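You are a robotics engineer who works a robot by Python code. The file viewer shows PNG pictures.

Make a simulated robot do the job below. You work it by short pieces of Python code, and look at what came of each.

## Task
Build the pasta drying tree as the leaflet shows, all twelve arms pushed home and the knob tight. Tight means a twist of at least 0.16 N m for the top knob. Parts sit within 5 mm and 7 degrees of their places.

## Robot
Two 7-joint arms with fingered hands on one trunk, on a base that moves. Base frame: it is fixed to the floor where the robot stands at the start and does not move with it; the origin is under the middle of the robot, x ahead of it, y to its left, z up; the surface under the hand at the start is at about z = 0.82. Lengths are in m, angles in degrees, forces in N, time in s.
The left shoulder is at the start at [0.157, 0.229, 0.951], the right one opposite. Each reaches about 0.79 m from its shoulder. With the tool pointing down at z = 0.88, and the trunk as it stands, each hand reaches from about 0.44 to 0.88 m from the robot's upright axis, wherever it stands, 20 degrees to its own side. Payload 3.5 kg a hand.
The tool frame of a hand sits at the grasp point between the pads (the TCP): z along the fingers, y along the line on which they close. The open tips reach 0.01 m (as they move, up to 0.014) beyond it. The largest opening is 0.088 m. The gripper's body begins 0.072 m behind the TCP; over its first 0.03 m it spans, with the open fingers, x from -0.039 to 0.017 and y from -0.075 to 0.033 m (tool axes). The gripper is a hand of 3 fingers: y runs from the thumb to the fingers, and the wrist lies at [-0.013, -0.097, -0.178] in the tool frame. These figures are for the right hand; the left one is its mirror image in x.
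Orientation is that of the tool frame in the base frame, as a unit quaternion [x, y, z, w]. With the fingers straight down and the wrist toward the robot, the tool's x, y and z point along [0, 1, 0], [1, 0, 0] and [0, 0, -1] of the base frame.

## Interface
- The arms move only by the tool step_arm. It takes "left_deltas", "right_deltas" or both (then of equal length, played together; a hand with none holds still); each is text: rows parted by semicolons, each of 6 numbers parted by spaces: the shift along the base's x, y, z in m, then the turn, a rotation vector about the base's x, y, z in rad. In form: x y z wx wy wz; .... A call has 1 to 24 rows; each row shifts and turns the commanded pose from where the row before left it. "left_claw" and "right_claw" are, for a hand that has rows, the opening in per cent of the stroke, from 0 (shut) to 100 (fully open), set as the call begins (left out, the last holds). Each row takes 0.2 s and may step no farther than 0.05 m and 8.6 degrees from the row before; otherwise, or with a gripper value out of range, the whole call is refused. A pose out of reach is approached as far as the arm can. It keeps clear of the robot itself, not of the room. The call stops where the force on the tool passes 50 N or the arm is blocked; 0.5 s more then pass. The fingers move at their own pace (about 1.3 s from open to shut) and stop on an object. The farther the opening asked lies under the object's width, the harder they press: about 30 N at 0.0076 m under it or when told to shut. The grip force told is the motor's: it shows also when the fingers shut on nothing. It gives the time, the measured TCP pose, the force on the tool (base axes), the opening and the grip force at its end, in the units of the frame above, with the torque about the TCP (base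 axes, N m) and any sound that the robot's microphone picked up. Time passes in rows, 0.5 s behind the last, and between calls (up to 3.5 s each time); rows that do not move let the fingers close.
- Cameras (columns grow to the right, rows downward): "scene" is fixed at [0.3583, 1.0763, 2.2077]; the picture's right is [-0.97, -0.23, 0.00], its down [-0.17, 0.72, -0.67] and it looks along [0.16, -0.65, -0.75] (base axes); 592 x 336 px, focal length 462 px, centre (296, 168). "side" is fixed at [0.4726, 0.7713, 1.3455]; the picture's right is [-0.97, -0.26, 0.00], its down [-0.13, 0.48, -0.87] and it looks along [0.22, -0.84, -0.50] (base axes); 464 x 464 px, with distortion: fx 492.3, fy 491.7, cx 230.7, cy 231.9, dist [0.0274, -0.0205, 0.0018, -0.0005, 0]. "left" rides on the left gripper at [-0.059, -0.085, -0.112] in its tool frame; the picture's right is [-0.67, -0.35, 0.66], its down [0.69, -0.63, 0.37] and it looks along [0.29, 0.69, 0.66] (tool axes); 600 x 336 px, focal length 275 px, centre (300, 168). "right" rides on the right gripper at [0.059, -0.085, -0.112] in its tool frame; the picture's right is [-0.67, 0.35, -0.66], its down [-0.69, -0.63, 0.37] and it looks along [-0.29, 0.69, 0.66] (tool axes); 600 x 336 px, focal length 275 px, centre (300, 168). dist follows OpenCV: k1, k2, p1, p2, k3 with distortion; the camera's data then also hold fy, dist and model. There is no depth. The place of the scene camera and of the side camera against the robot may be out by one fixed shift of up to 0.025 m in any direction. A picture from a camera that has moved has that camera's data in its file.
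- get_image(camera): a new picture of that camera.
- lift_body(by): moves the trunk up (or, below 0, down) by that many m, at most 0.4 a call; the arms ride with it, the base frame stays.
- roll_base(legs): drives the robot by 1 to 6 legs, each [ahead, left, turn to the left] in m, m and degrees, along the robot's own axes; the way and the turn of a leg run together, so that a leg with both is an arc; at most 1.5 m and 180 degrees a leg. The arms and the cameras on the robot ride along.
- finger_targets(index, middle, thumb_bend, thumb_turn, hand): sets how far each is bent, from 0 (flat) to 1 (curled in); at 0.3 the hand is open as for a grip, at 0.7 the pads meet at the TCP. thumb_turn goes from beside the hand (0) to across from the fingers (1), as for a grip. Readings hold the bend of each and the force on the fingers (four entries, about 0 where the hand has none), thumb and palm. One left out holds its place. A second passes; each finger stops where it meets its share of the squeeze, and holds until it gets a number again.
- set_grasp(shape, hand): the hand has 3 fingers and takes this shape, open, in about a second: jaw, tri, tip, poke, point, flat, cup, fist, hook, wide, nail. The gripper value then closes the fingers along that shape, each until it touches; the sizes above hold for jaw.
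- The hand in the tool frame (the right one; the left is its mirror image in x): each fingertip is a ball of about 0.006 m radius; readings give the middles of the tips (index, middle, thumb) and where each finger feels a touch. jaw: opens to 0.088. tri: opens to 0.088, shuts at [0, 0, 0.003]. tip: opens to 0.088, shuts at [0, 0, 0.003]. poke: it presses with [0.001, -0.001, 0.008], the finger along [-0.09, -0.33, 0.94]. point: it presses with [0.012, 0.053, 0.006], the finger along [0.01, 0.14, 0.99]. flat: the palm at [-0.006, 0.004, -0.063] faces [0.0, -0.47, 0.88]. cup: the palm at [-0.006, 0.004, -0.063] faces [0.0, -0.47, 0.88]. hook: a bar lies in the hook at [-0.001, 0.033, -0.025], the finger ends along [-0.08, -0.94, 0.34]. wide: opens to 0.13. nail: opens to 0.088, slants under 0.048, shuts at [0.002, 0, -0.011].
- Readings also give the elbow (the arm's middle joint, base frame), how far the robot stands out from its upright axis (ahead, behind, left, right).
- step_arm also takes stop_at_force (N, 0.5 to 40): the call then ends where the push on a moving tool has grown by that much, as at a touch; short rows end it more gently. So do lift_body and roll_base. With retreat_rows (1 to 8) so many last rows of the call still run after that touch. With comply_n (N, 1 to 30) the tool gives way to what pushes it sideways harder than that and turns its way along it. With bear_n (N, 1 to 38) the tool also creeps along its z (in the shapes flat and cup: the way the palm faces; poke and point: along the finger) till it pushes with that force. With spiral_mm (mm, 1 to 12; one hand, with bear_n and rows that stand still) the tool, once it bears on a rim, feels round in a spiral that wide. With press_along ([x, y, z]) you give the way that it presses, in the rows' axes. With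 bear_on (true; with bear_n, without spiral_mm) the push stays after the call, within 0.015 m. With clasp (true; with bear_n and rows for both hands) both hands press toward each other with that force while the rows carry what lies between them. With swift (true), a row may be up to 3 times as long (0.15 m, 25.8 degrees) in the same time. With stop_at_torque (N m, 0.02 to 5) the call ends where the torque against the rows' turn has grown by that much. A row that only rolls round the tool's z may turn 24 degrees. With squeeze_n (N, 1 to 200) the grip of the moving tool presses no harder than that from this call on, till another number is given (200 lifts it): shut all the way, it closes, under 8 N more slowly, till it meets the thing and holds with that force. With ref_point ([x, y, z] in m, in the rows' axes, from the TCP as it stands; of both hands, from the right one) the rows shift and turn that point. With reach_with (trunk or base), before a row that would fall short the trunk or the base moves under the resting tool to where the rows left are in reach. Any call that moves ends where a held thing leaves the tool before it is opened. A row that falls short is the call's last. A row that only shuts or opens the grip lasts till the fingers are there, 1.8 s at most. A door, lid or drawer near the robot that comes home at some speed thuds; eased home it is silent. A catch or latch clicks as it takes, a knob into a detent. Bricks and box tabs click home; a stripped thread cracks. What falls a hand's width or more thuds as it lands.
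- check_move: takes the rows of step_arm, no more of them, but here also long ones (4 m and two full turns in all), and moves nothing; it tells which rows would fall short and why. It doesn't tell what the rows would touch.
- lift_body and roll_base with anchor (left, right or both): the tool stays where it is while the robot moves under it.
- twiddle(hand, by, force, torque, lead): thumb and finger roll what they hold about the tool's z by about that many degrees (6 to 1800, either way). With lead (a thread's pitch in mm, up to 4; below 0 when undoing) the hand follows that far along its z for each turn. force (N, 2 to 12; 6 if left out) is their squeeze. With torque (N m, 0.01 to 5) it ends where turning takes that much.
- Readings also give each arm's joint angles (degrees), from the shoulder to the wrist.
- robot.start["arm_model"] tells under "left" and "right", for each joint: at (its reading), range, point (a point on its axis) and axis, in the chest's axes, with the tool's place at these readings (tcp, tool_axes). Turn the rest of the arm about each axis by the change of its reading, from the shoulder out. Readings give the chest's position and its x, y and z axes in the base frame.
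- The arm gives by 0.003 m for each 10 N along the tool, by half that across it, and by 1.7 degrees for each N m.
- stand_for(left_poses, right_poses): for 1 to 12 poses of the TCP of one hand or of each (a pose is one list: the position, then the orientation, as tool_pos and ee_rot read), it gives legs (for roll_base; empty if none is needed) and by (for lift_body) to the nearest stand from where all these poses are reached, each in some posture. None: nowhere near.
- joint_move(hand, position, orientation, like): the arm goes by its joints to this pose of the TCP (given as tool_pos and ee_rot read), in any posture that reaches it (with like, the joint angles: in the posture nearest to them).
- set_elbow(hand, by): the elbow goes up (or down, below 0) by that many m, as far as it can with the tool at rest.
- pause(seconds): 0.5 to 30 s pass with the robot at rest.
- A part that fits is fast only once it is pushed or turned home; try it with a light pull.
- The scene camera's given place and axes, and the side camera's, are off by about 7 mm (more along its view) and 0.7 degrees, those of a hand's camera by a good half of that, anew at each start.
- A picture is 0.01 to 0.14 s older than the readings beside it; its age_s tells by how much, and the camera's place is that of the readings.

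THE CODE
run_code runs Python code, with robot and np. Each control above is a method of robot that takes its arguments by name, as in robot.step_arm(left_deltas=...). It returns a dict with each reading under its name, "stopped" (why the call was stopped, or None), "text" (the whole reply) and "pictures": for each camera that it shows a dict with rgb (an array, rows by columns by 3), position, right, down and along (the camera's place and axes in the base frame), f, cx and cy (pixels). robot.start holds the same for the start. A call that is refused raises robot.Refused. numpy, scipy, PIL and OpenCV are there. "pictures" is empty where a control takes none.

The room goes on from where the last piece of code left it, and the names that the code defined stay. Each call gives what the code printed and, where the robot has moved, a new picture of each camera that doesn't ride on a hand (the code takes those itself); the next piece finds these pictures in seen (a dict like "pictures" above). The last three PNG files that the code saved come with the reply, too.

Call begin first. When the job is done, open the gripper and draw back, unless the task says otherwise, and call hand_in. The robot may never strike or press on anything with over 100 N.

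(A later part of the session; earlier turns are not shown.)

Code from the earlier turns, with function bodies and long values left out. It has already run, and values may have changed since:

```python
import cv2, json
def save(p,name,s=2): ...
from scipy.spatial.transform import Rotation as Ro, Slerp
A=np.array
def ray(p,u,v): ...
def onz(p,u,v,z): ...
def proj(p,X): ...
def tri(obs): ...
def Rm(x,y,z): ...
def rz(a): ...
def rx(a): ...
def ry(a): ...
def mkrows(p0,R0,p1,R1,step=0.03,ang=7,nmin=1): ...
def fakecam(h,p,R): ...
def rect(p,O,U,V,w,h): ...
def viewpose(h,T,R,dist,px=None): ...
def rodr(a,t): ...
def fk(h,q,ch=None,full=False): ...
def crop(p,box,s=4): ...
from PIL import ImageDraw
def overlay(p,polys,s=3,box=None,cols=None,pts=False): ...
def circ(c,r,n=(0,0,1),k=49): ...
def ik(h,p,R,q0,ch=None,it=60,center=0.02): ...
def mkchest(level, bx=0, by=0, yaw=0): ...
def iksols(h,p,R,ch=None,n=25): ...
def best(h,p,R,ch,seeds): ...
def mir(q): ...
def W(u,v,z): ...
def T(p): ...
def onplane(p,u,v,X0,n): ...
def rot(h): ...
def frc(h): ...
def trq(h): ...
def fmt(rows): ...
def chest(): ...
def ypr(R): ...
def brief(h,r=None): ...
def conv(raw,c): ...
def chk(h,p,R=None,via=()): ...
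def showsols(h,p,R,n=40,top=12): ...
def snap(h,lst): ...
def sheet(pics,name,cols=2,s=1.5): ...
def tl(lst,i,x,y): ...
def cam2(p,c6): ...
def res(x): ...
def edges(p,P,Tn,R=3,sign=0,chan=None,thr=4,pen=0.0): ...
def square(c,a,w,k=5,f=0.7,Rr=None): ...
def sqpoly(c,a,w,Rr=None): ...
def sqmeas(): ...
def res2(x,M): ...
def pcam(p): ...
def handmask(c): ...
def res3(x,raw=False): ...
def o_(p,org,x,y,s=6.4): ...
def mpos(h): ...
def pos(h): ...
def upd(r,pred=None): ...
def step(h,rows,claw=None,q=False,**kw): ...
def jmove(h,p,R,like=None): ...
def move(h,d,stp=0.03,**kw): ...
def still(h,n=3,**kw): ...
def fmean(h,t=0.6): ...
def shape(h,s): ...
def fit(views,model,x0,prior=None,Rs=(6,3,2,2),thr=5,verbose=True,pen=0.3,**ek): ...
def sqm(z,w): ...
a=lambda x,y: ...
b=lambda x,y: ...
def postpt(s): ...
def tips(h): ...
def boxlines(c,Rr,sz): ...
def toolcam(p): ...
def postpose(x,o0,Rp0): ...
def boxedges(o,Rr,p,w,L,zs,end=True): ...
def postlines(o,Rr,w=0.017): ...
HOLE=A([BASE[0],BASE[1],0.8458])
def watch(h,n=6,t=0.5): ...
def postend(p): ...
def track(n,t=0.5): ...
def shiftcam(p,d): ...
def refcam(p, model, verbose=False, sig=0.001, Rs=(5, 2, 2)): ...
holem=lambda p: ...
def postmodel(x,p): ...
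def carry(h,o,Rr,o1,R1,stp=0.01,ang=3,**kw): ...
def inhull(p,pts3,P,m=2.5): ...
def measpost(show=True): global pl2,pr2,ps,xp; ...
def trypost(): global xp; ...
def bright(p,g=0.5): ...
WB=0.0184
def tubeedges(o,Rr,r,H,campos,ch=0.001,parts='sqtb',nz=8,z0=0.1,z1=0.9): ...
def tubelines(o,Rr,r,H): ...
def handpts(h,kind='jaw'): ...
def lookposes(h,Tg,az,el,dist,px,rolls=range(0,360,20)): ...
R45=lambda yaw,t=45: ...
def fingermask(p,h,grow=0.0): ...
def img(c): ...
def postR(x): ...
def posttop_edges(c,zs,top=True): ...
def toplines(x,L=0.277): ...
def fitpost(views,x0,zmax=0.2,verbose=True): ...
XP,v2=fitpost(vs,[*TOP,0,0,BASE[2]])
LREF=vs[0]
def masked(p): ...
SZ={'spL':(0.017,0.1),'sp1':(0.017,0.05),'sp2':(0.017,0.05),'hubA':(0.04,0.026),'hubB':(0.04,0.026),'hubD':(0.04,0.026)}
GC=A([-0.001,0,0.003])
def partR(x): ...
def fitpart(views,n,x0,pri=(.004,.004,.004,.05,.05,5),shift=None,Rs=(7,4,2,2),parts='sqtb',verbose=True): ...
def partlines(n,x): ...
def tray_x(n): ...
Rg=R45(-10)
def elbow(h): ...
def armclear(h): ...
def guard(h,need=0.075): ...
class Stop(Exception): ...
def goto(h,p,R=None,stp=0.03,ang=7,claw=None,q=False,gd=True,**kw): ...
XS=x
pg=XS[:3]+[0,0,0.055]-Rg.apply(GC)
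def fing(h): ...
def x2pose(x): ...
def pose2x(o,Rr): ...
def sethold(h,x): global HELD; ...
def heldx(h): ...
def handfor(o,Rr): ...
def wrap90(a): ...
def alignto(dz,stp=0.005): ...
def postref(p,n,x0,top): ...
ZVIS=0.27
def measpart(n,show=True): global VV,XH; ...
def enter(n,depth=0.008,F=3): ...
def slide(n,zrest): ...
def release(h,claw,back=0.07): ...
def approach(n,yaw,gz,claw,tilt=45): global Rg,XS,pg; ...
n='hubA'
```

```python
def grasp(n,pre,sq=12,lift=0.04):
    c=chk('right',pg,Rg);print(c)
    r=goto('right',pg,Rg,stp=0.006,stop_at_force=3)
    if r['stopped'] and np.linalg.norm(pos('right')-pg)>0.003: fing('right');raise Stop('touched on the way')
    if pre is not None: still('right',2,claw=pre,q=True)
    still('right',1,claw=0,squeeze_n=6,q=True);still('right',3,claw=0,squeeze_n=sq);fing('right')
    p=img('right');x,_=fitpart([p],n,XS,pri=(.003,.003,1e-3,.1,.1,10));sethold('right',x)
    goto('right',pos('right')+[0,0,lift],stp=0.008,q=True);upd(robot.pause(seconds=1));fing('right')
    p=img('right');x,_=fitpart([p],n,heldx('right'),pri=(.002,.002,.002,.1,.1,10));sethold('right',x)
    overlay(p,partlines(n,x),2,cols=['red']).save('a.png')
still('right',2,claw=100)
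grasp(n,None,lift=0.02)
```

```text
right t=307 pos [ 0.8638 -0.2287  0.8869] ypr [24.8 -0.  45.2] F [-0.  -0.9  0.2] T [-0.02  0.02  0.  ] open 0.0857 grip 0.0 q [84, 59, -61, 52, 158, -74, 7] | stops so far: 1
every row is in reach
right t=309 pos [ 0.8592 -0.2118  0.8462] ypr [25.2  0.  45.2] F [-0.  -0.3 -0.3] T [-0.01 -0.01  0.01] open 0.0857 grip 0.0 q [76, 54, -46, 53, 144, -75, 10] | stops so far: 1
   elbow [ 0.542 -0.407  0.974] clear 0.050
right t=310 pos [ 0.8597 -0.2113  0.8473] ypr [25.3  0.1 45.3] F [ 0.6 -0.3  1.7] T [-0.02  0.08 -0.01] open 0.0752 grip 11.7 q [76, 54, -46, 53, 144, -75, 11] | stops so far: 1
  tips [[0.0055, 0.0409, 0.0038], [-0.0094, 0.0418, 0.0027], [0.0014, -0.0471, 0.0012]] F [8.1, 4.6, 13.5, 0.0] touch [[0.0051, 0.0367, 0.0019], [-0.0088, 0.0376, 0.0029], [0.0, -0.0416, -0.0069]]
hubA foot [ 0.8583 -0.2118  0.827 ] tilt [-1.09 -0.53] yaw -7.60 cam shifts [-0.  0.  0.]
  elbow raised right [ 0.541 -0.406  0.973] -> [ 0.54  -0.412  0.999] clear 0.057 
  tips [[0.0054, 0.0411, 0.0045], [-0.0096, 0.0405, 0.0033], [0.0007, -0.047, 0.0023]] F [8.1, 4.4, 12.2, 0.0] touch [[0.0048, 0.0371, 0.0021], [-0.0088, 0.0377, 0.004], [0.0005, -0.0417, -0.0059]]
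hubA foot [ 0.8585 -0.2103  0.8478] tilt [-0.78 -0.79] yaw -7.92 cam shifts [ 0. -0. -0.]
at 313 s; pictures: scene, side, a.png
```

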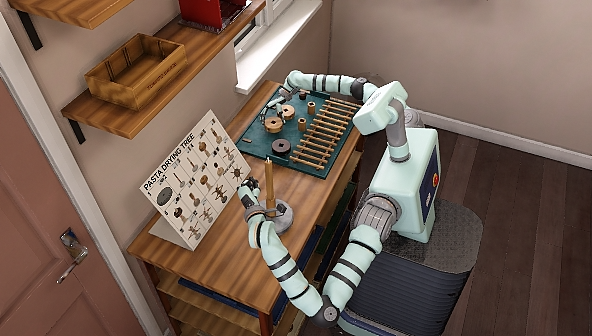

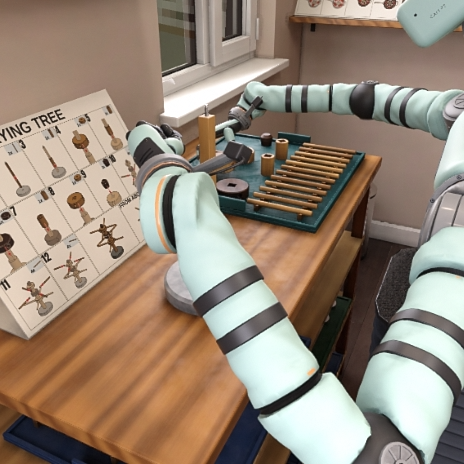

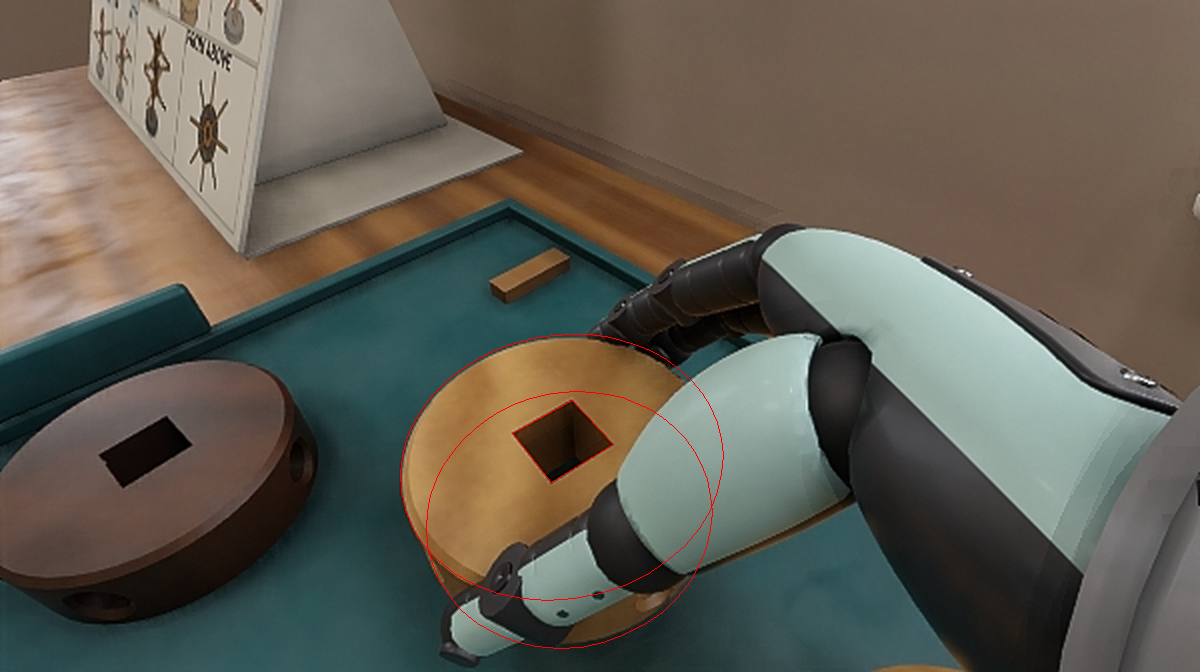

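```python
def tocarry(n,via=((0.78,-0.1,1.04),)):
    x=heldx('right');YT=x[5]+wrap90(XP[5]-x[5])
    pt,Rt=handfor(XP[:3]+[0,0,0.03],rz(YT));print(pt,ypr(Rt))
    Rmid=Slerp([0,1],Ro.concatenate([rot('right'),Rt]))(0.5)
    path=[(pos('right')+[0,0,0.06],rot('right'))]+[(v,Rmid) for v in via]+[((0.68,0.07,pt[2]),Rt),(pt,Rt)]
    c=chk('right',*path[-1],path[:-1]);print(c)
    if 'every row' not in c: raise Stop(c)
    for p_,R_ in path: goto('right',p_,R_,stp=0.02,ang=5,q=True)
    brief('right');upd(robot.pause(seconds=0.5));fing('right')
USEPOST=True;ZVIS=0.17
tocarry(n);measpart(n)
```

```text
[0.658  0.2174 1.1759] [27.7  0.4 46.2]
every row is in reach
right t=325 pos [0.6583 0.2175 1.1762] ypr [27.8  0.5 46.2] F [-0.1 -0.7 -0.1] T [-0.01 -0.01 -0.02] open 0.0763 grip 13.0 q [130, 29, -62, 76, 118, -62, 89]
  tips [[0.005, 0.0395, 0.0037], [-0.0096, 0.0405, 0.0033], [0.0009, -0.0475, 0.0026]] F [8.0, 3.9, 11.5, 0.0] touch [[0.0053, 0.0358, 0.0019], [-0.0093, 0.0365, 0.0031], [0.0002, -0.0421, -0.0045]]
foot-top mm [-0.56 -0.9  29.03] tilt [-2.23 -1.21] yaw err -1.04 ref shifts [-0.4 -0.4 -0.1] [0. 0. 0.]
at 325 s; pictures: scene, side, a.png
```

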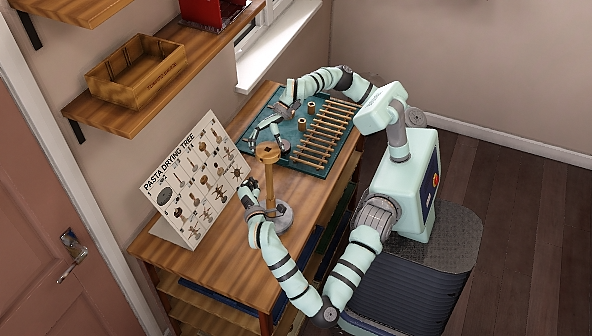

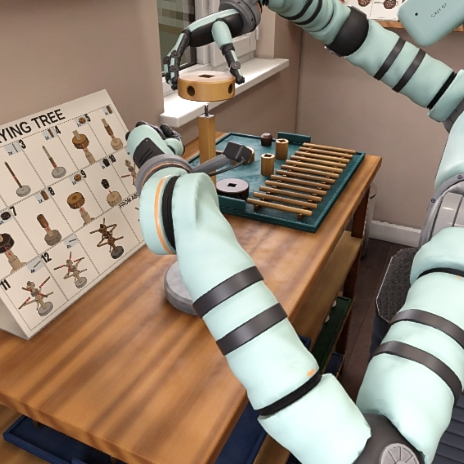

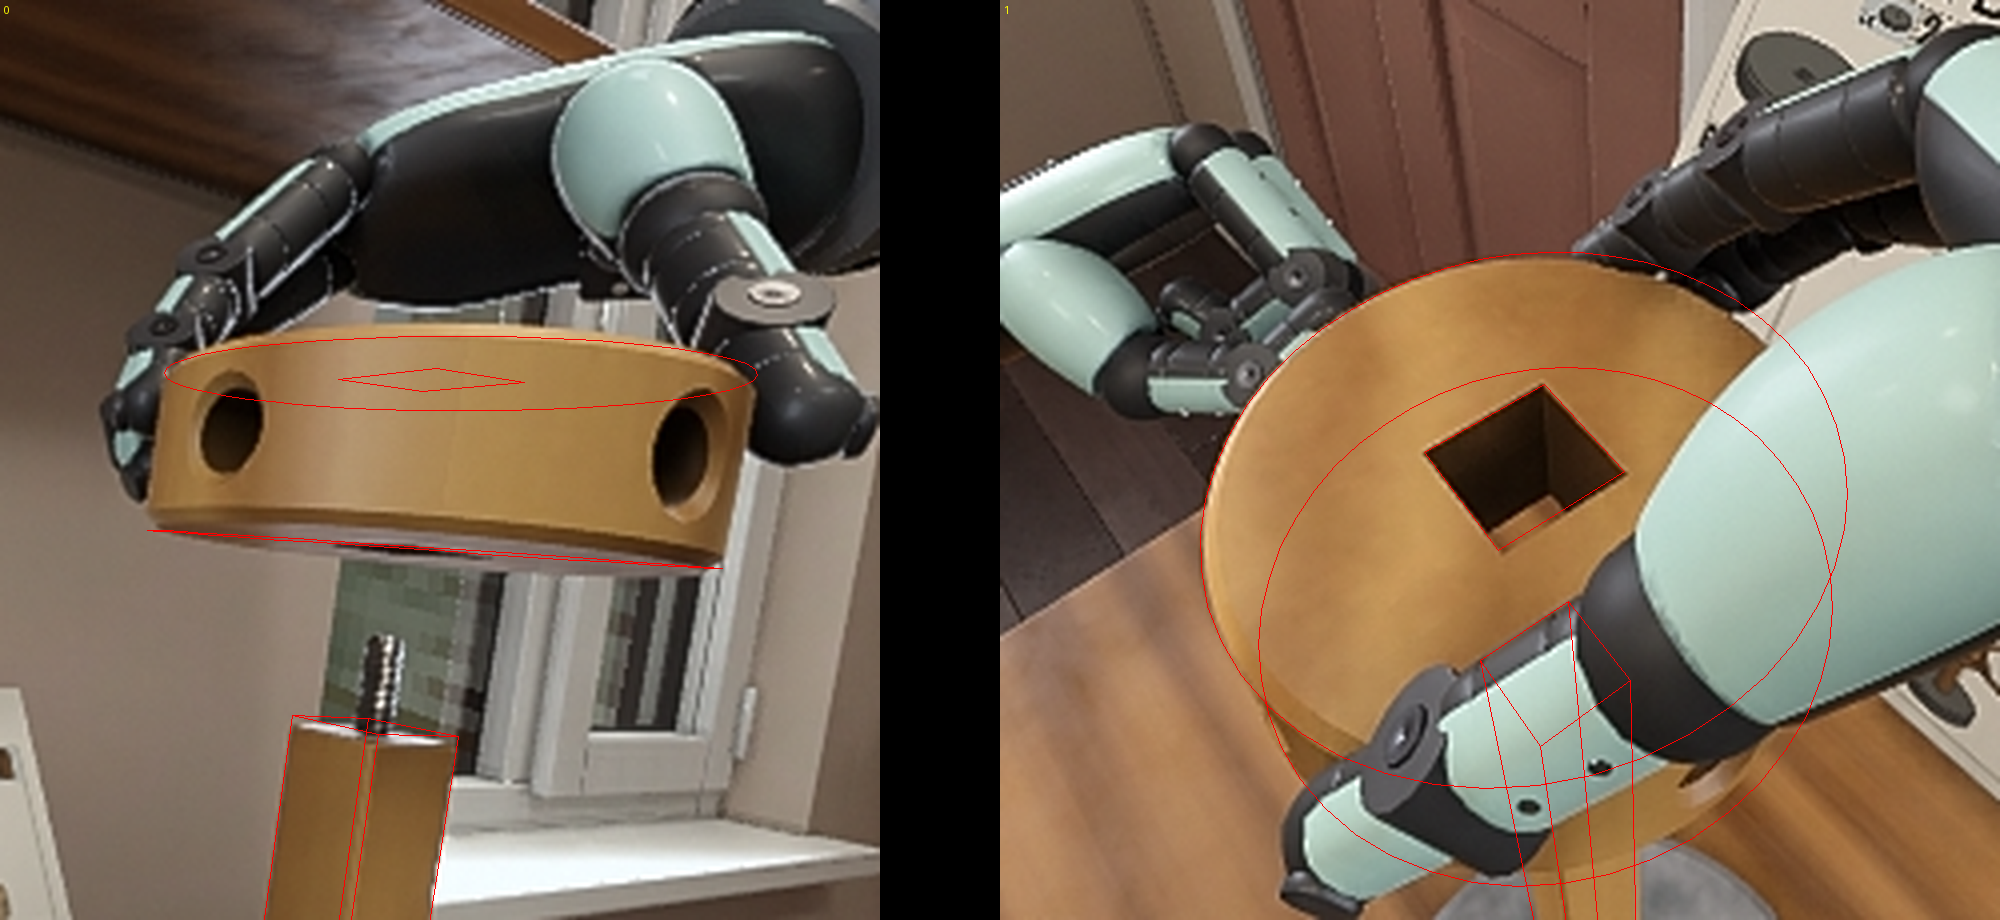

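```python
def tubesil(r,H,c,ch=0.0013,N=72):
    t=np.linspace(0,2*np.pi,N,endpoint=False);P=[];Tn=[]
    for rr,z in((r-ch,0),(r,ch),(r,H-ch),(r-ch,H)):
        P.append(np.c_[rr*np.cos(t),rr*np.sin(t),np.full(N,z)]);Tn.append(np.c_[-np.sin(t),np.cos(t),0*t])
    P=np.concatenate(P);Tn=np.concatenate(Tn)
    a=A([0,0,H/2])-c;a/=np.linalg.norm(a);e1=np.cross(a,[0,0,1]);e1/=np.linalg.norm(e1);e2=np.cross(a,e1);D=P-c
    q=np.c_[D@e1/(D@a),D@e2/(D@a)];k=cv2.convexHull((q*1000).astype(np.float32),returnPoints=False).ravel()
    tq=np.c_[Tn@e1,Tn@e2][k];k=k[np.linalg.norm(tq,axis=1)>0.35]
    Ps=[P[k]];Ts=[Tn[k]]
    az=np.arctan2(c[1],c[0]);al=np.arccos(min(r/np.hypot(c[0],c[1]),.999));zz=np.linspace(0.003,H-0.003,max(8,int(H/0.004)))
    for s in(-1,1):
        Ps.append(np.c_[np.full(len(zz),r*np.cos(az+s*al)),np.full(len(zz),r*np.sin(az+s*al)),zz]);Ts.append(np.tile([0,0,1.],(len(zz),1)))
    if c[2]>H+0.03: a,b=square([0,0,H],0,WB,k=7);Ps.append(a);Ts.append(b)
    return np.concatenate(Ps),np.concatenate(Ts)
def fitpart(views,n,x0,pri=(.004,.004,.004,.05,.05,5),shift=None,Rs=(7,4,2,2),verbose=True):
    r,H=SZ[n];x=np.r_[A(x0,float),np.zeros(3*len(views))];idx={id(p):i for i,p in enumerate(views)}
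    pr_=list(pri)+sum([[(shift or {}).get(p['cam'],1e-5)]*3 for p in views],[])
    for RR in(Rs[:2],Rs[1:]):
        loc=[tubesil(r,H,partR(x).inv().apply(p['position']-x[:3])) for p in views]
        def m(x,p):
            i=idx[id(p)];P,Tn=loc[i];Rr=partR(x);return x[:3]+Rr.apply(P)-x[6+3*i:9+3*i],Rr.apply(Tn)
        x=fit(views,m,x,prior=pr_,Rs=RR,verbose=False)
    if verbose: print(n,'foot',x[:3],'tilt',np.degrees(x[3:5]).round(2),'yaw %.2f'%x[5],'cam shifts',(x[6:]*1000).round(1))
    return x[:6],[shiftcam(p,x[6+3*i:9+3*i]) for i,p in enumerate(views)]
def silpts(n,x,p): return x[:3]+partR(x).apply(tubesil(*SZ[n],partR(x).inv().apply(p['position']-x[:3]))[0])
def dots(p,PP,s,box,lines=()):
    im=overlay(p,list(lines),s,box,cols=['red']);d=ImageDraw.Draw(im)
    for x,y in (proj(p,PP)-A(box[:2]))*s: d.ellipse([x-1,y-1,x+1,y+1],fill='cyan')
    return im
def measpart(n,show=True):
    global XH,VV
    pl=img('left');pl['position']=LREF['position'];pl['mask']=fingermask(pl,'right');pr=img('right');ps=img('side')
    x0=heldx('right')
    pl2=postref(pl,n,x0,True);pr2=postref(pr,n,x0,False)
    XH,VV=fitpart([pl2,pr2],n,x0,pri=(.004,.004,.004,.1,.1,10),Rs=(9,4,2,2),shift={'right':0.0003},verbose=False)
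    sethold('right',XH)
    print('foot-top mm',((XH[:3]-XP[:3])*1000).round(2),'tilt',np.degrees(XH[3:5]-XP[3:5]).round(2),'yaw err %.2f'%wrap90(XH[5]-XP[5]),'ref shifts',((pl2['position']-pl['position'])*1e3).round(1),((pr2['position']-pr['position'])*1e3).round(1),((VV[1]['position']-pr2['position'])*1e3).round(1))
    if show:
        sheet([dots(VV[0],silpts(n,XH,VV[0]),4,(340,0,560,230),toplines(XP)),dots(VV[1],silpts(n,XH,VV[1]),4,(150,106,400,336),toplines(XP))],'a.png',2,1)
measpart(n)
```

```text
foot-top mm [-0.79 -0.58 28.2 ] tilt [-1.21 -0.46] yaw err 0.25 ref shifts [-0.4 -0.3 -0.1] [0. 0. 0.] [-0.1 -0.5 -0.2]
at 325 s; pictures: a.png
```

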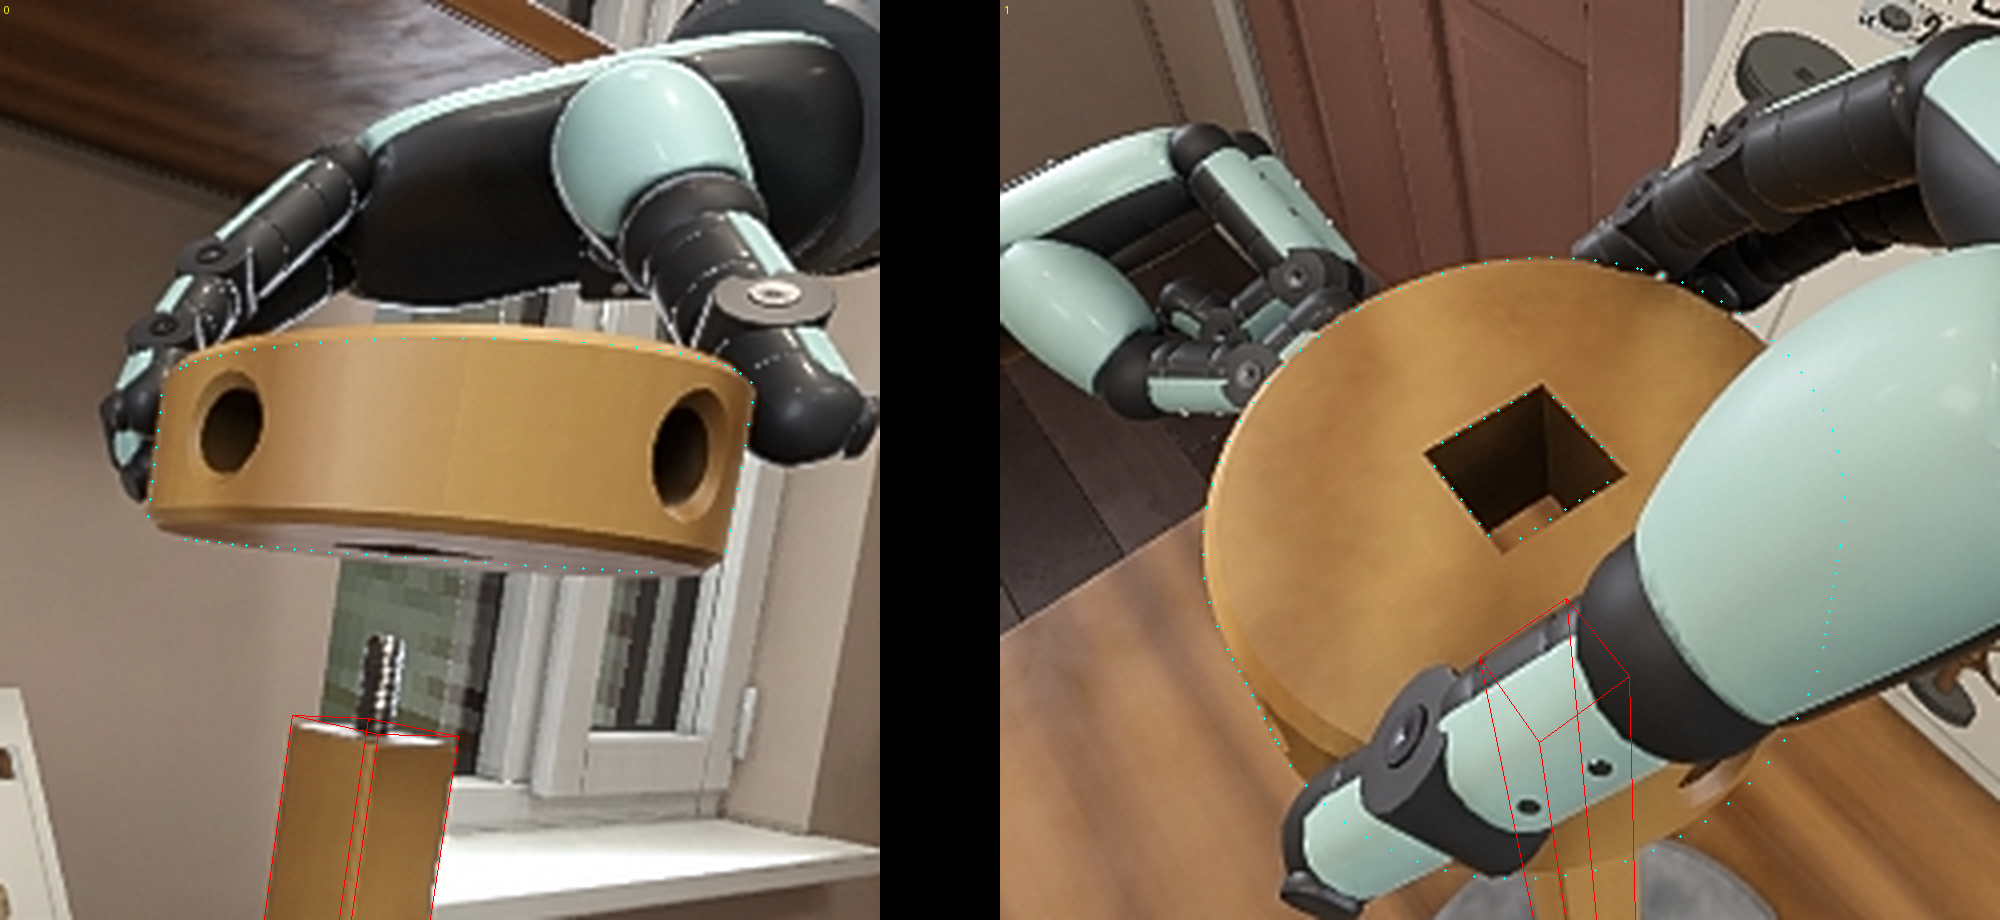

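```python
def measpart(n,show=True):
    global XH,VV
    pl=img('left');pl['position']=LREF['position'];pl.pop('mask');pr=img('right')
    x0=heldx('right')
    pl2=postref(pl,n,x0,True);pr2=postref(pr,n,x0,False)
    XH,VV=fitpart([pl2,pr2],n,x0,pri=(.004,.004,.004,.1,.1,10),Rs=(9,4,2,2),shift={'right':0.0003},verbose=False)
    sethold('right',XH)
    print('foot-top mm',((XH[:3]-XP[:3])*1000).round(2),'tilt',np.degrees(XH[3:5]-XP[3:5]).round(2),'yaw err %.2f'%wrap90(XH[5]-XP[5]),'ref shifts',((pl2['position']-pl['position'])*1e3).round(1),((pr2['position']-pr['position'])*1e3).round(1),((VV[1]['position']-pr2['position'])*1e3).round(1))
    if show:
        sheet([dots(VV[0],silpts(n,XH,VV[0]),4,(340,0,560,230),toplines(XP)),dots(VV[1],silpts(n,XH,VV[1]),4,(150,106,400,336),toplines(XP))],'a.png',2,1)
measpart(n,False);measpart(n,False)
step('right',alignto(0.006),stop_at_force=3)
measpart(n)
```

```text
foot-top mm [-1.27  0.86 28.42] tilt [ 1.13 -0.12] yaw err 0.85 ref shifts [-0.5 -0.3 -0.1] [0. 0. 0.] [-0.7 -0.4  1. ]
foot-top mm [-1.19  0.77 28.42] tilt [ 1.14 -0.11] yaw err 0.86 ref shifts [-0.4 -0.3 -0.1] [0. 0. 0.] [-0.6 -0.5  1. ]
right t=327 pos [0.6596 0.2176 1.1538] ypr [27.2  1.  45.1] F [-0.4  0.2 -2.1] T [-0.01  0.01 -0.01] open 0.0762 grip 12.2 q [129, 30, -64, 78, 116, -61, 90] | stops so far: 1
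foot-top mm [ 0.86 -1.08  8.13] tilt [-0.22 -0.63] yaw err 0.83 ref shifts [-0.4 -0.4  1.4] [0. 0. 0.] [ 0.  -1.3  3.1]
at 327 s; pictures: scene, side, a.png
```

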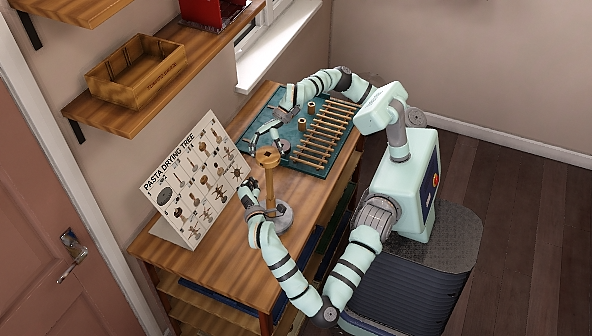

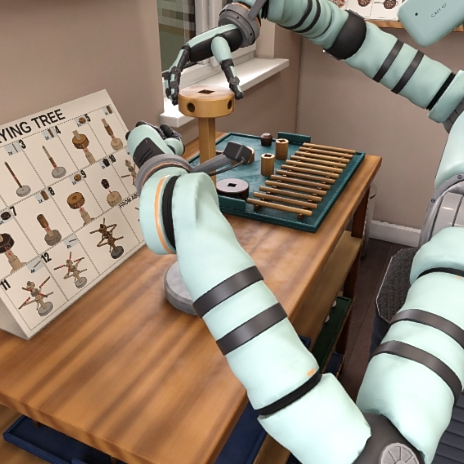

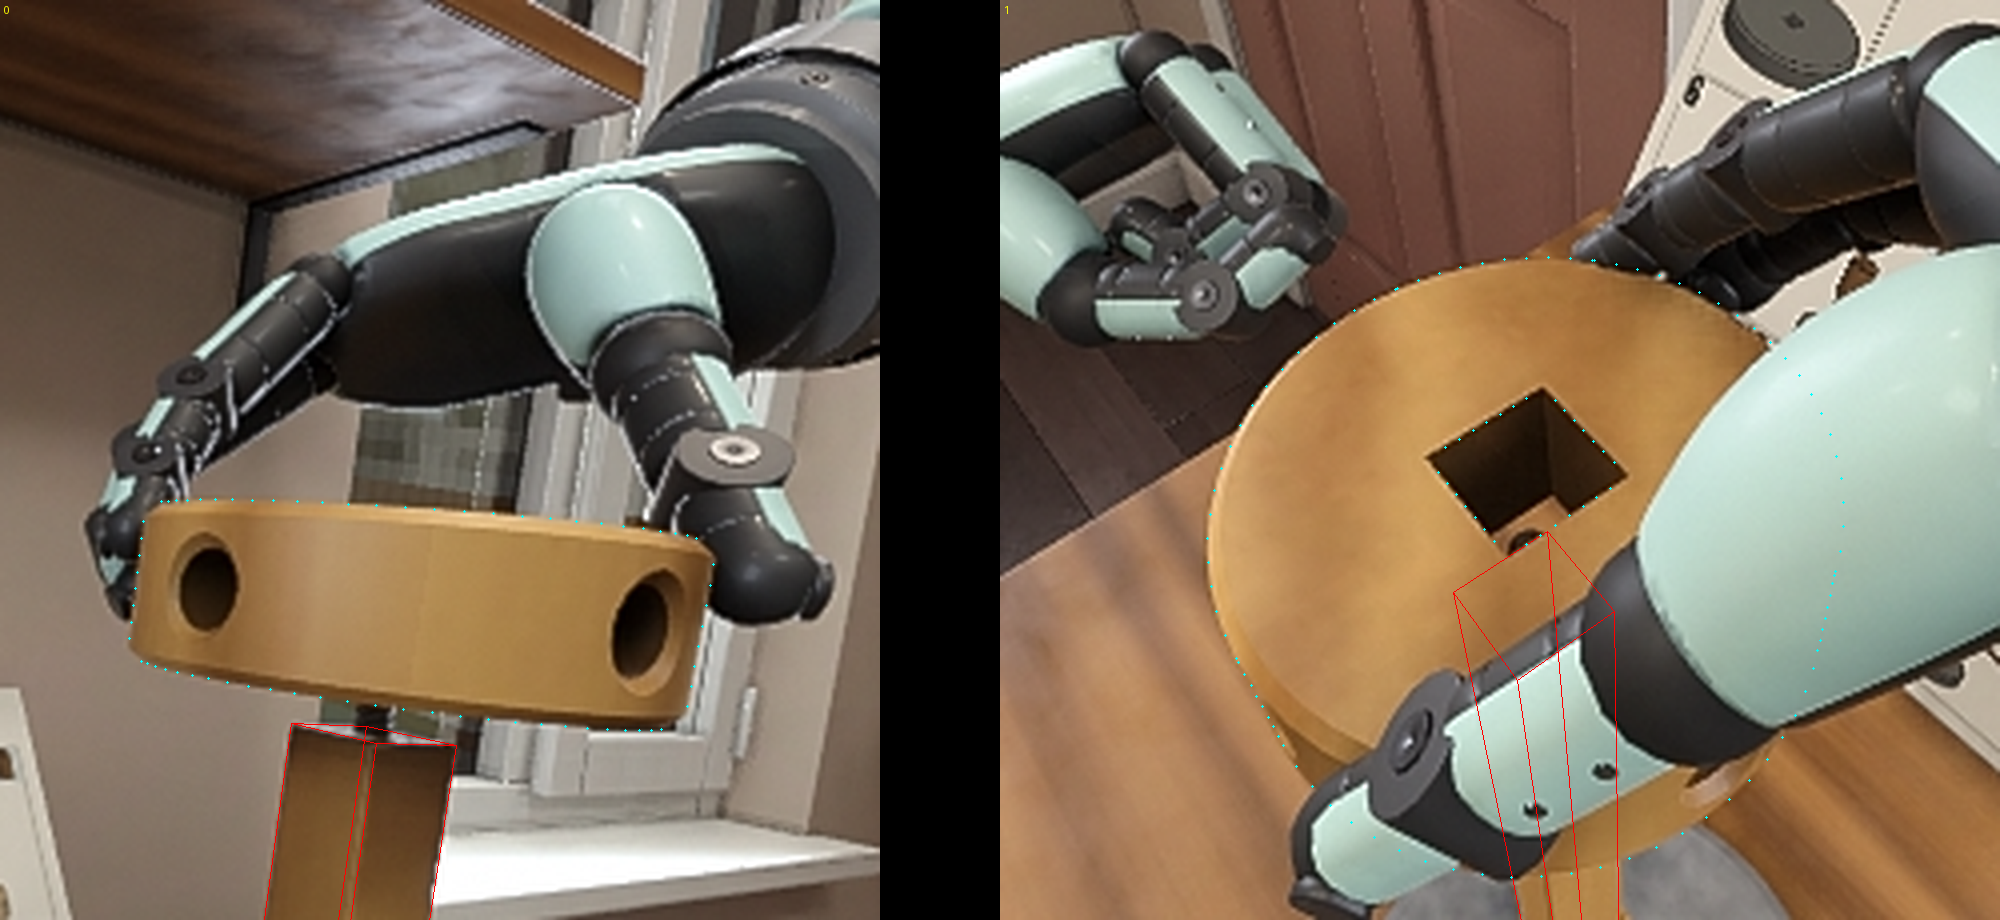

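```python
q=VV[1];print(proj(q,XP[:3]+[0,0,0.0155]))
overlay(bright(q,0.7),partlines(n,XH)[2:]+[circ(XP[:3]+[0,0,0.0155],0.0025)]+toplines(XP),10,(245,195,320,336),cols=['red']).save('b.png')
r=enter(n)
measpart(n)
```

```text
[[281.7463 242.2014]]
right t=330 pos [0.659  0.2188 1.1374] ypr [26.2  1.7 45.7] F [-0.7  0.4 -0.8] T [-0.   -0.03  0.03] open 0.0749 grip 12.0 q [129, 30, -67, 81, 114, -58, 93] | stops so far: 1
foot-top mm [ 0.21 -0.34 -8.81] tilt [-0.08  0.52] yaw err -0.11 ref shifts [ 0.1 -0.3 -0. ] [0. 0. 0.] [ 0.4 -1.7  2.2]
at 330 s; pictures: scene, side, b.png, a.png
```

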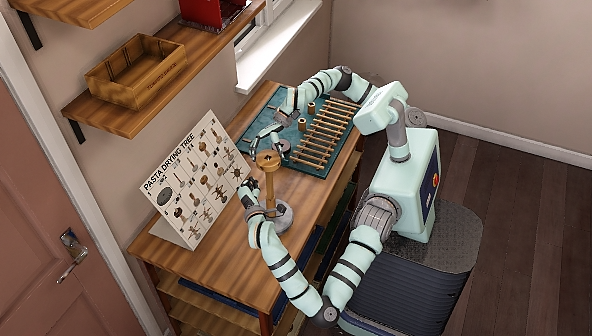

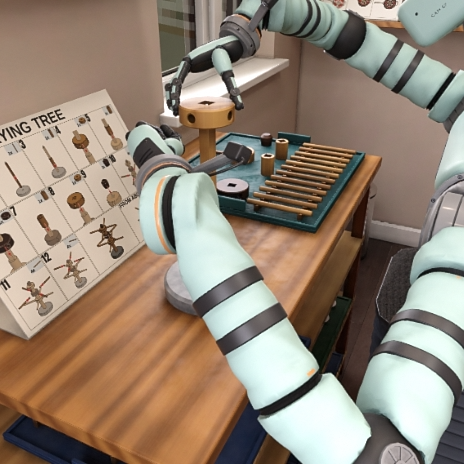

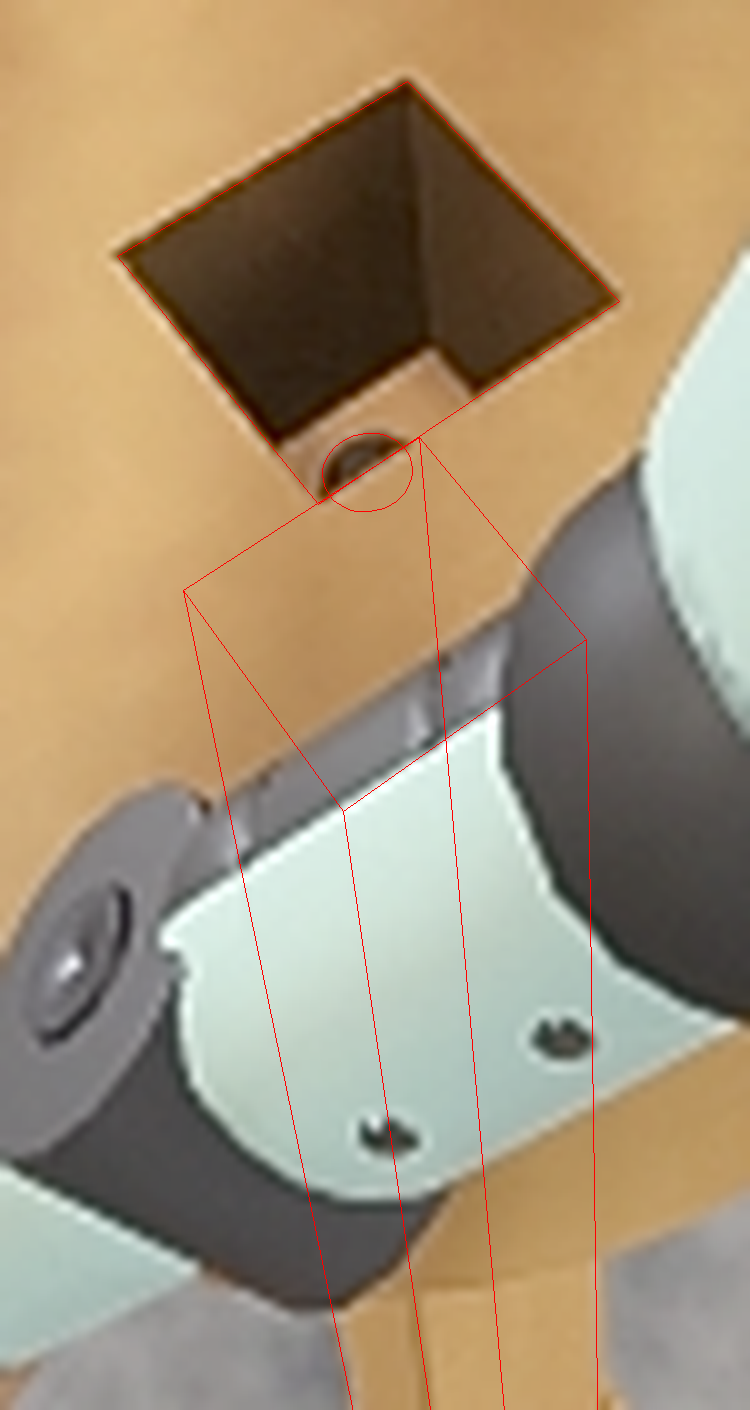

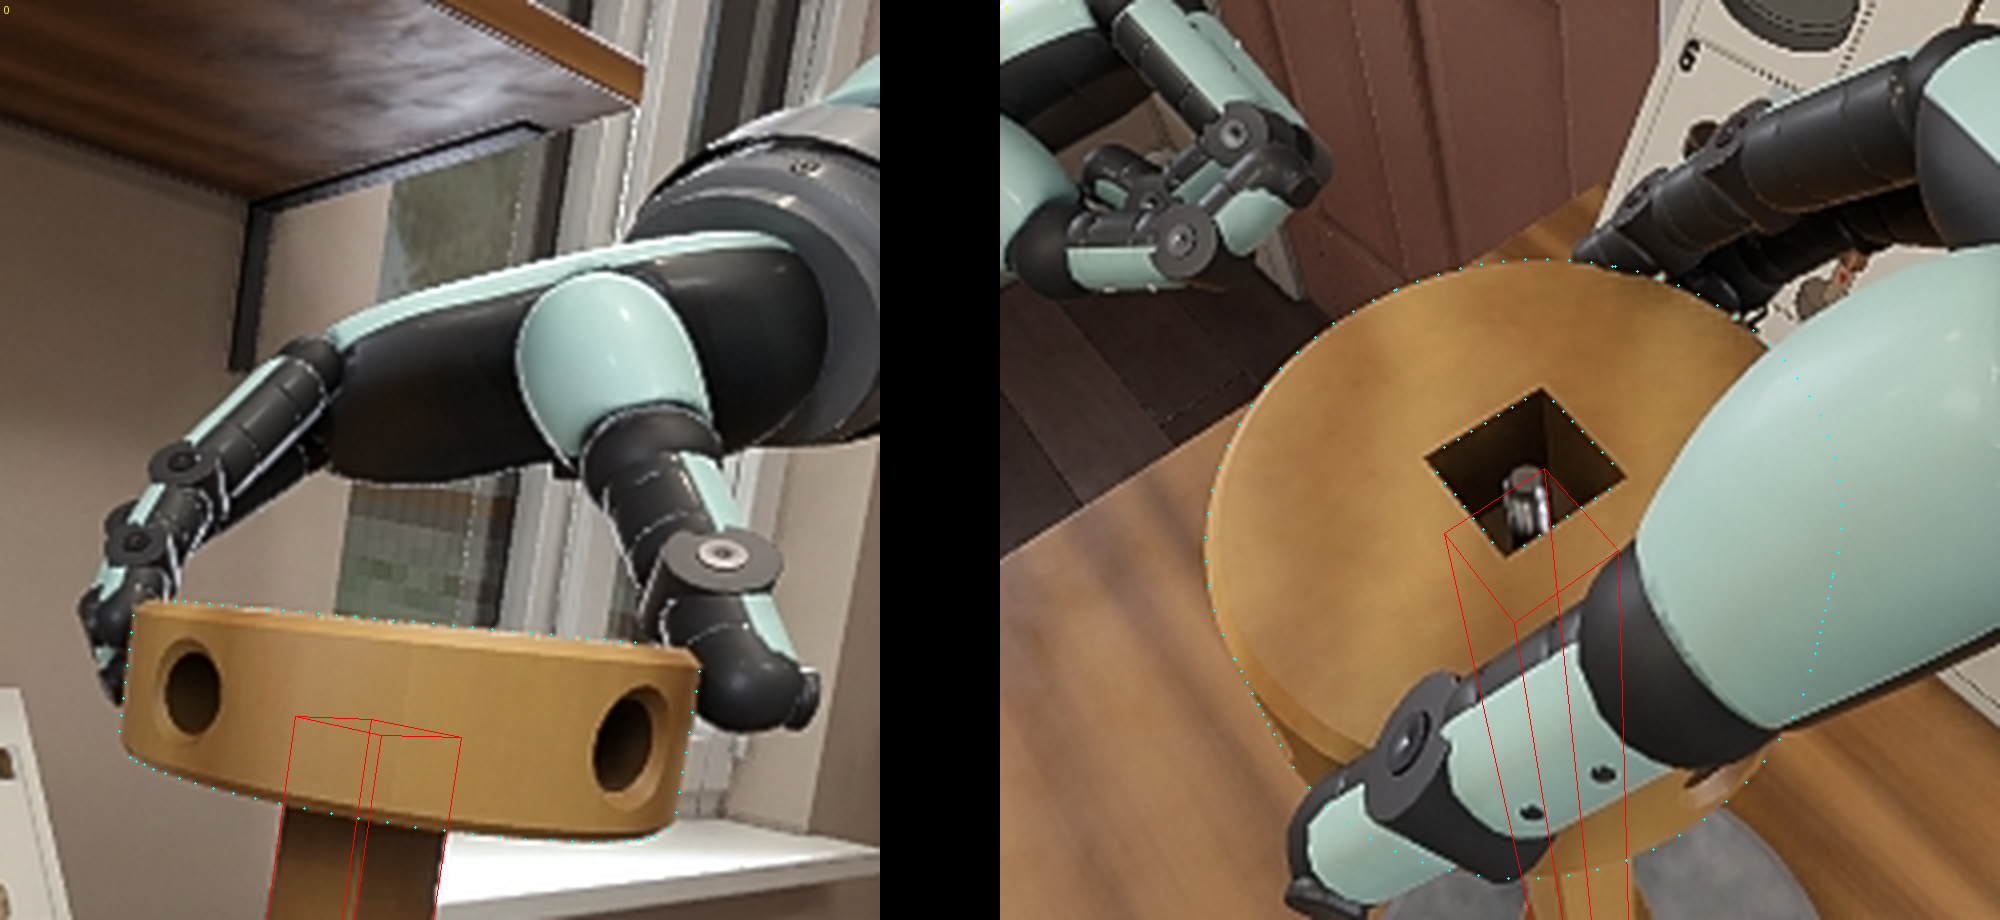

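```python
XP[2]-=0.0014;LREF['position']=LREF['position']+0
ok=slide(n,0.9458);fing('right')
save(img('right'),'b.png')
if ok:
    release('right',100,0.10)
    goto('right',(0.70,-0.08,1.02),R45(10))
    n='sp1';approach(n,10,0.028,65)
```

```text
right t=338 pos [0.6589 0.2182 0.9721] ypr [26.2  1.6 45.7] F [ 0.1 -0.3 -0.6] T [-0.03 -0.03 -0.01] open 0.0746 grip 12.0 q [114, 30, -76, 95, 85, -43, 104] | stops so far: 1
   elbow [ 0.597 -0.233  1.102] clear 0.158
right t=340 pos [0.6592 0.2171 0.9694] ypr [26.3  1.6 45.7] F [0.1 0.7 1.4] T [-0.05 -0.01 -0.01] open 0.0753 grip 12.6 q [114, 30, -76, 95, 84, -42, 104] STOPPED: stopped in row 6 (right hand): the force on the tool changed by as much as was asked; the commanded pose now lies on the row's line, as far along as the tool got | stops so far: 1
rest z 0.9490316392563855 expected 0.9458
  tips [[0.0053, 0.0395, 0.0039], [-0.0092, 0.0401, 0.0036], [0.0, -0.0481, 0.002]] F [7.2, 4.2, 11.3, 0.0] touch [[0.0041, 0.0363, 0.0041], [-0.0099, 0.0371, 0.0036], [-0.0001, -0.0412, -0.004]]
right t=350 pos [ 0.6999 -0.0802  1.0201] ypr [10.  -0.2 44.9] F [ 0.2  0.1 -0.5] T [ 0.01  0.02 -0.03] open 0.0805 grip 0.1 q [102, 82, -67, 121, 104, -43, 86] | stops so far: 1
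   elbow [ 0.471 -0.47   1.119] clear 0.186
every row is in reach
right t=355 pos [ 0.75   -0.2831  0.9013] ypr [ 9.7  0.4 45. ] F [ 0.1 -0.2 -0.2] T [ 0.01 -0.01 -0.04] open 0.0583 grip 0.1 q [70, 93, -61, 99, 151, -40, 13] | stops so far: 1
   elbow [ 0.404 -0.515  1.076] clear 0.120
sp1 foot [ 0.75   -0.2675  0.828 ] tilt [0. 0.] yaw 6.59 cam shifts [-0.2 -0.2 -0.8 -0.2  0.1 -0.3  0.4  0.1 -0.4]
[0.0034 0.0003 0.     0.     0.     0.1909]
at 355 s; pictures: scene, side, b.png, a.png
```

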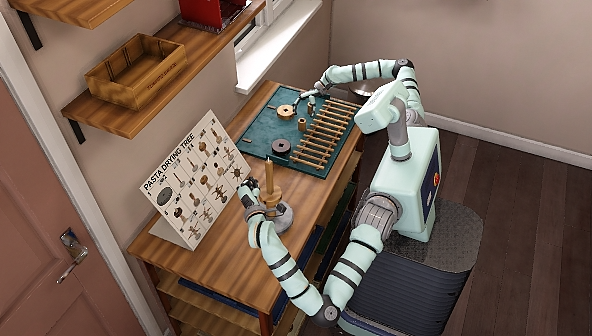

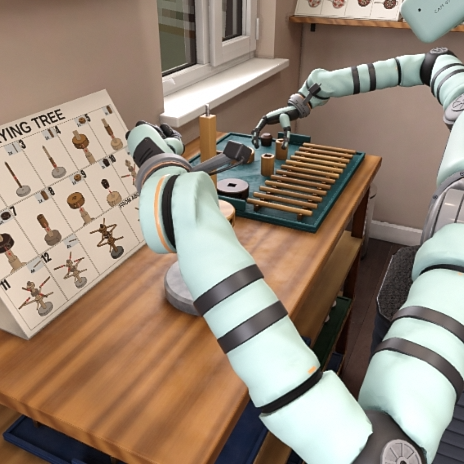

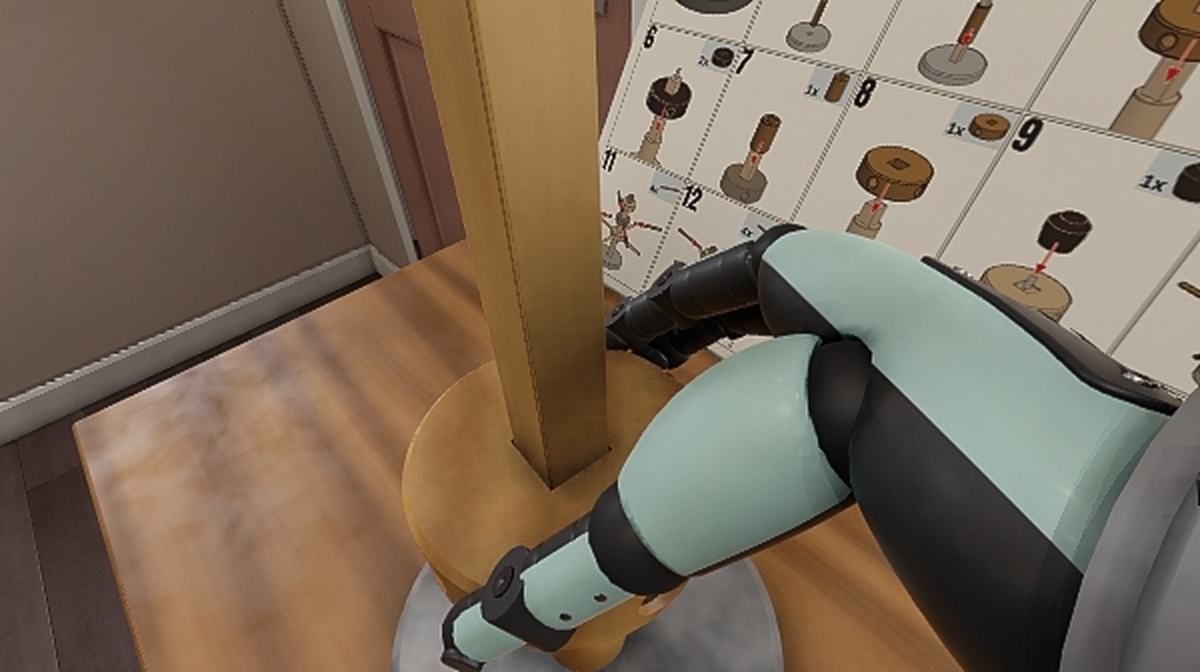

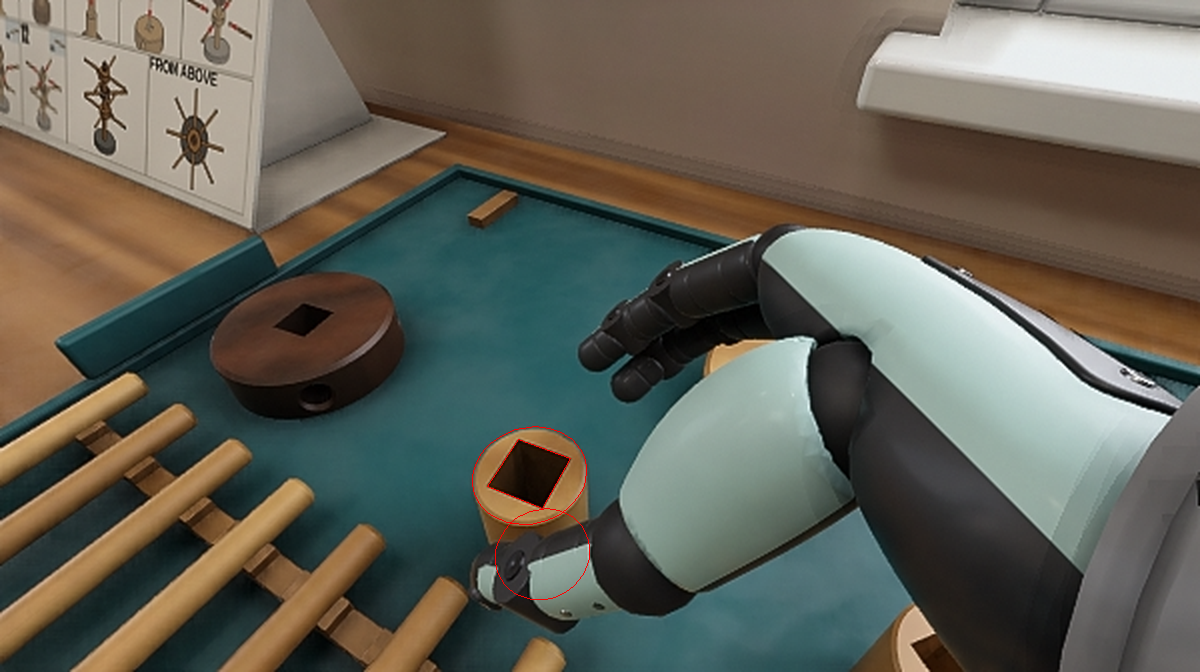

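```python
pg=XS[:3]+[0,0,0.034]-Rg.apply(GC)
still('right',2,claw=54,q=True)
grasp(n,46,lift=0.03)
ZVIS=0.14
tocarry(n,via=((0.72,-0.12,1.04),));measpart(n,False);measpart(n,False)
step('right',alignto(0.006),stop_at_force=3)
measpart(n)
```

```text
every row is in reach
right t=357 pos [ 0.7506 -0.2689  0.865 ] ypr [ 9.6 -0.  45. ] F [ 0.7  0.3 -0.2] T [0.04 0.03 0.  ] open 0.0469 grip 0.0 q [66, 89, -61, 99, 148, -35, 10] | stops so far: 1
   elbow [ 0.414 -0.515  1.056] clear 0.089
right t=360 pos [ 0.7513 -0.2694  0.8643] ypr [ 9.6 -0.  45. ] F [ 0.3 -0.7 -0.6] T [-0.   -0.03  0.01] open 0.0263 grip 12.2 q [66, 89, -61, 99, 148, -35, 10] | stops so far: 1
  tips [[0.0045, 0.019, 0.0037], [-0.0098, 0.0177, 0.0034], [-0.0001, -0.0216, 0.0019]] F [8.4, 3.1, 11.5, 0.1] touch [[0.0044, 0.0153, 0.0026], [-0.0095, 0.0146, 0.0044], [-0.0006, -0.0173, 0.0033]]
sp1 foot [ 0.751  -0.2662  0.8279] tilt [ 0.34 -0.6 ] yaw 6.25 cam shifts [-0. -0.  0.]
  tips [[0.0045, 0.019, 0.0037], [-0.0098, 0.0177, 0.0034], [0.0003, -0.0215, 0.0025]] F [8.5, 3.1, 11.7, 0.1] touch [[0.0054, 0.015, 0.0021], [-0.0092, 0.0142, 0.0039], [-0.0003, -0.0179, 0.0025]]
sp1 foot [ 0.7506 -0.2665  0.8574] tilt [ 0.34 -0.84] yaw 6.35 cam shifts [0. 0. 0.]
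[0.6566 0.2152 1.1917] [-2.1  0.9 44.8]
every row is in reach
right t=372 pos [0.6566 0.2156 1.1916] ypr [-1.8  1.1 44.5] F [-0.1  0.3 -0.6] T [ 0.02 -0.02  0.01] open 0.0245 grip 12.6 q [144, 29, -73, 82, 106, -74, 135]
  tips [[0.0046, 0.0176, 0.0028], [-0.0085, 0.0185, 0.0039], [-0.0002, -0.0219, 0.0019]] F [9.3, 2.4, 11.4, 0.0] touch [[0.0045, 0.0147, 0.0027], [-0.0076, 0.0139, 0.0043], [-0.0004, -0.0181, 0.0027]]
foot-top mm [ 0.91  4.15 30.41] tilt [3.56 0.67] yaw err -1.15 ref shifts [ 0.8 -0.1 -1.3] [2.6 2.1 0. ] [ 0.1 -1.5 -1.4]
foot-top mm [ 1.22  3.92 30.59] tilt [4.06 0.68] yaw err -0.93 ref shifts [ 0.7 -0.1 -1.3] [2.6 2.1 0. ] [-0.1 -2.4 -0.6]
right t=375 pos [0.6549 0.2146 1.1669] ypr [-1.4  0.  40.8] F [ 0.7 -0.6 -1.1] T [-0.01  0.03 -0.01] open 0.0258 grip 11.6 q [144, 29, -74, 85, 106, -75, 135] | stops so far: 1
foot-top mm [-0.33 -2.12  6.73] tilt [-0.89  0.47] yaw err -1.89 ref shifts [0.5 0.3 0. ] [2.  0.6 0. ] [ 0.2 -1.4 -0.3]
at 375 s; pictures: scene, side, a.png
```

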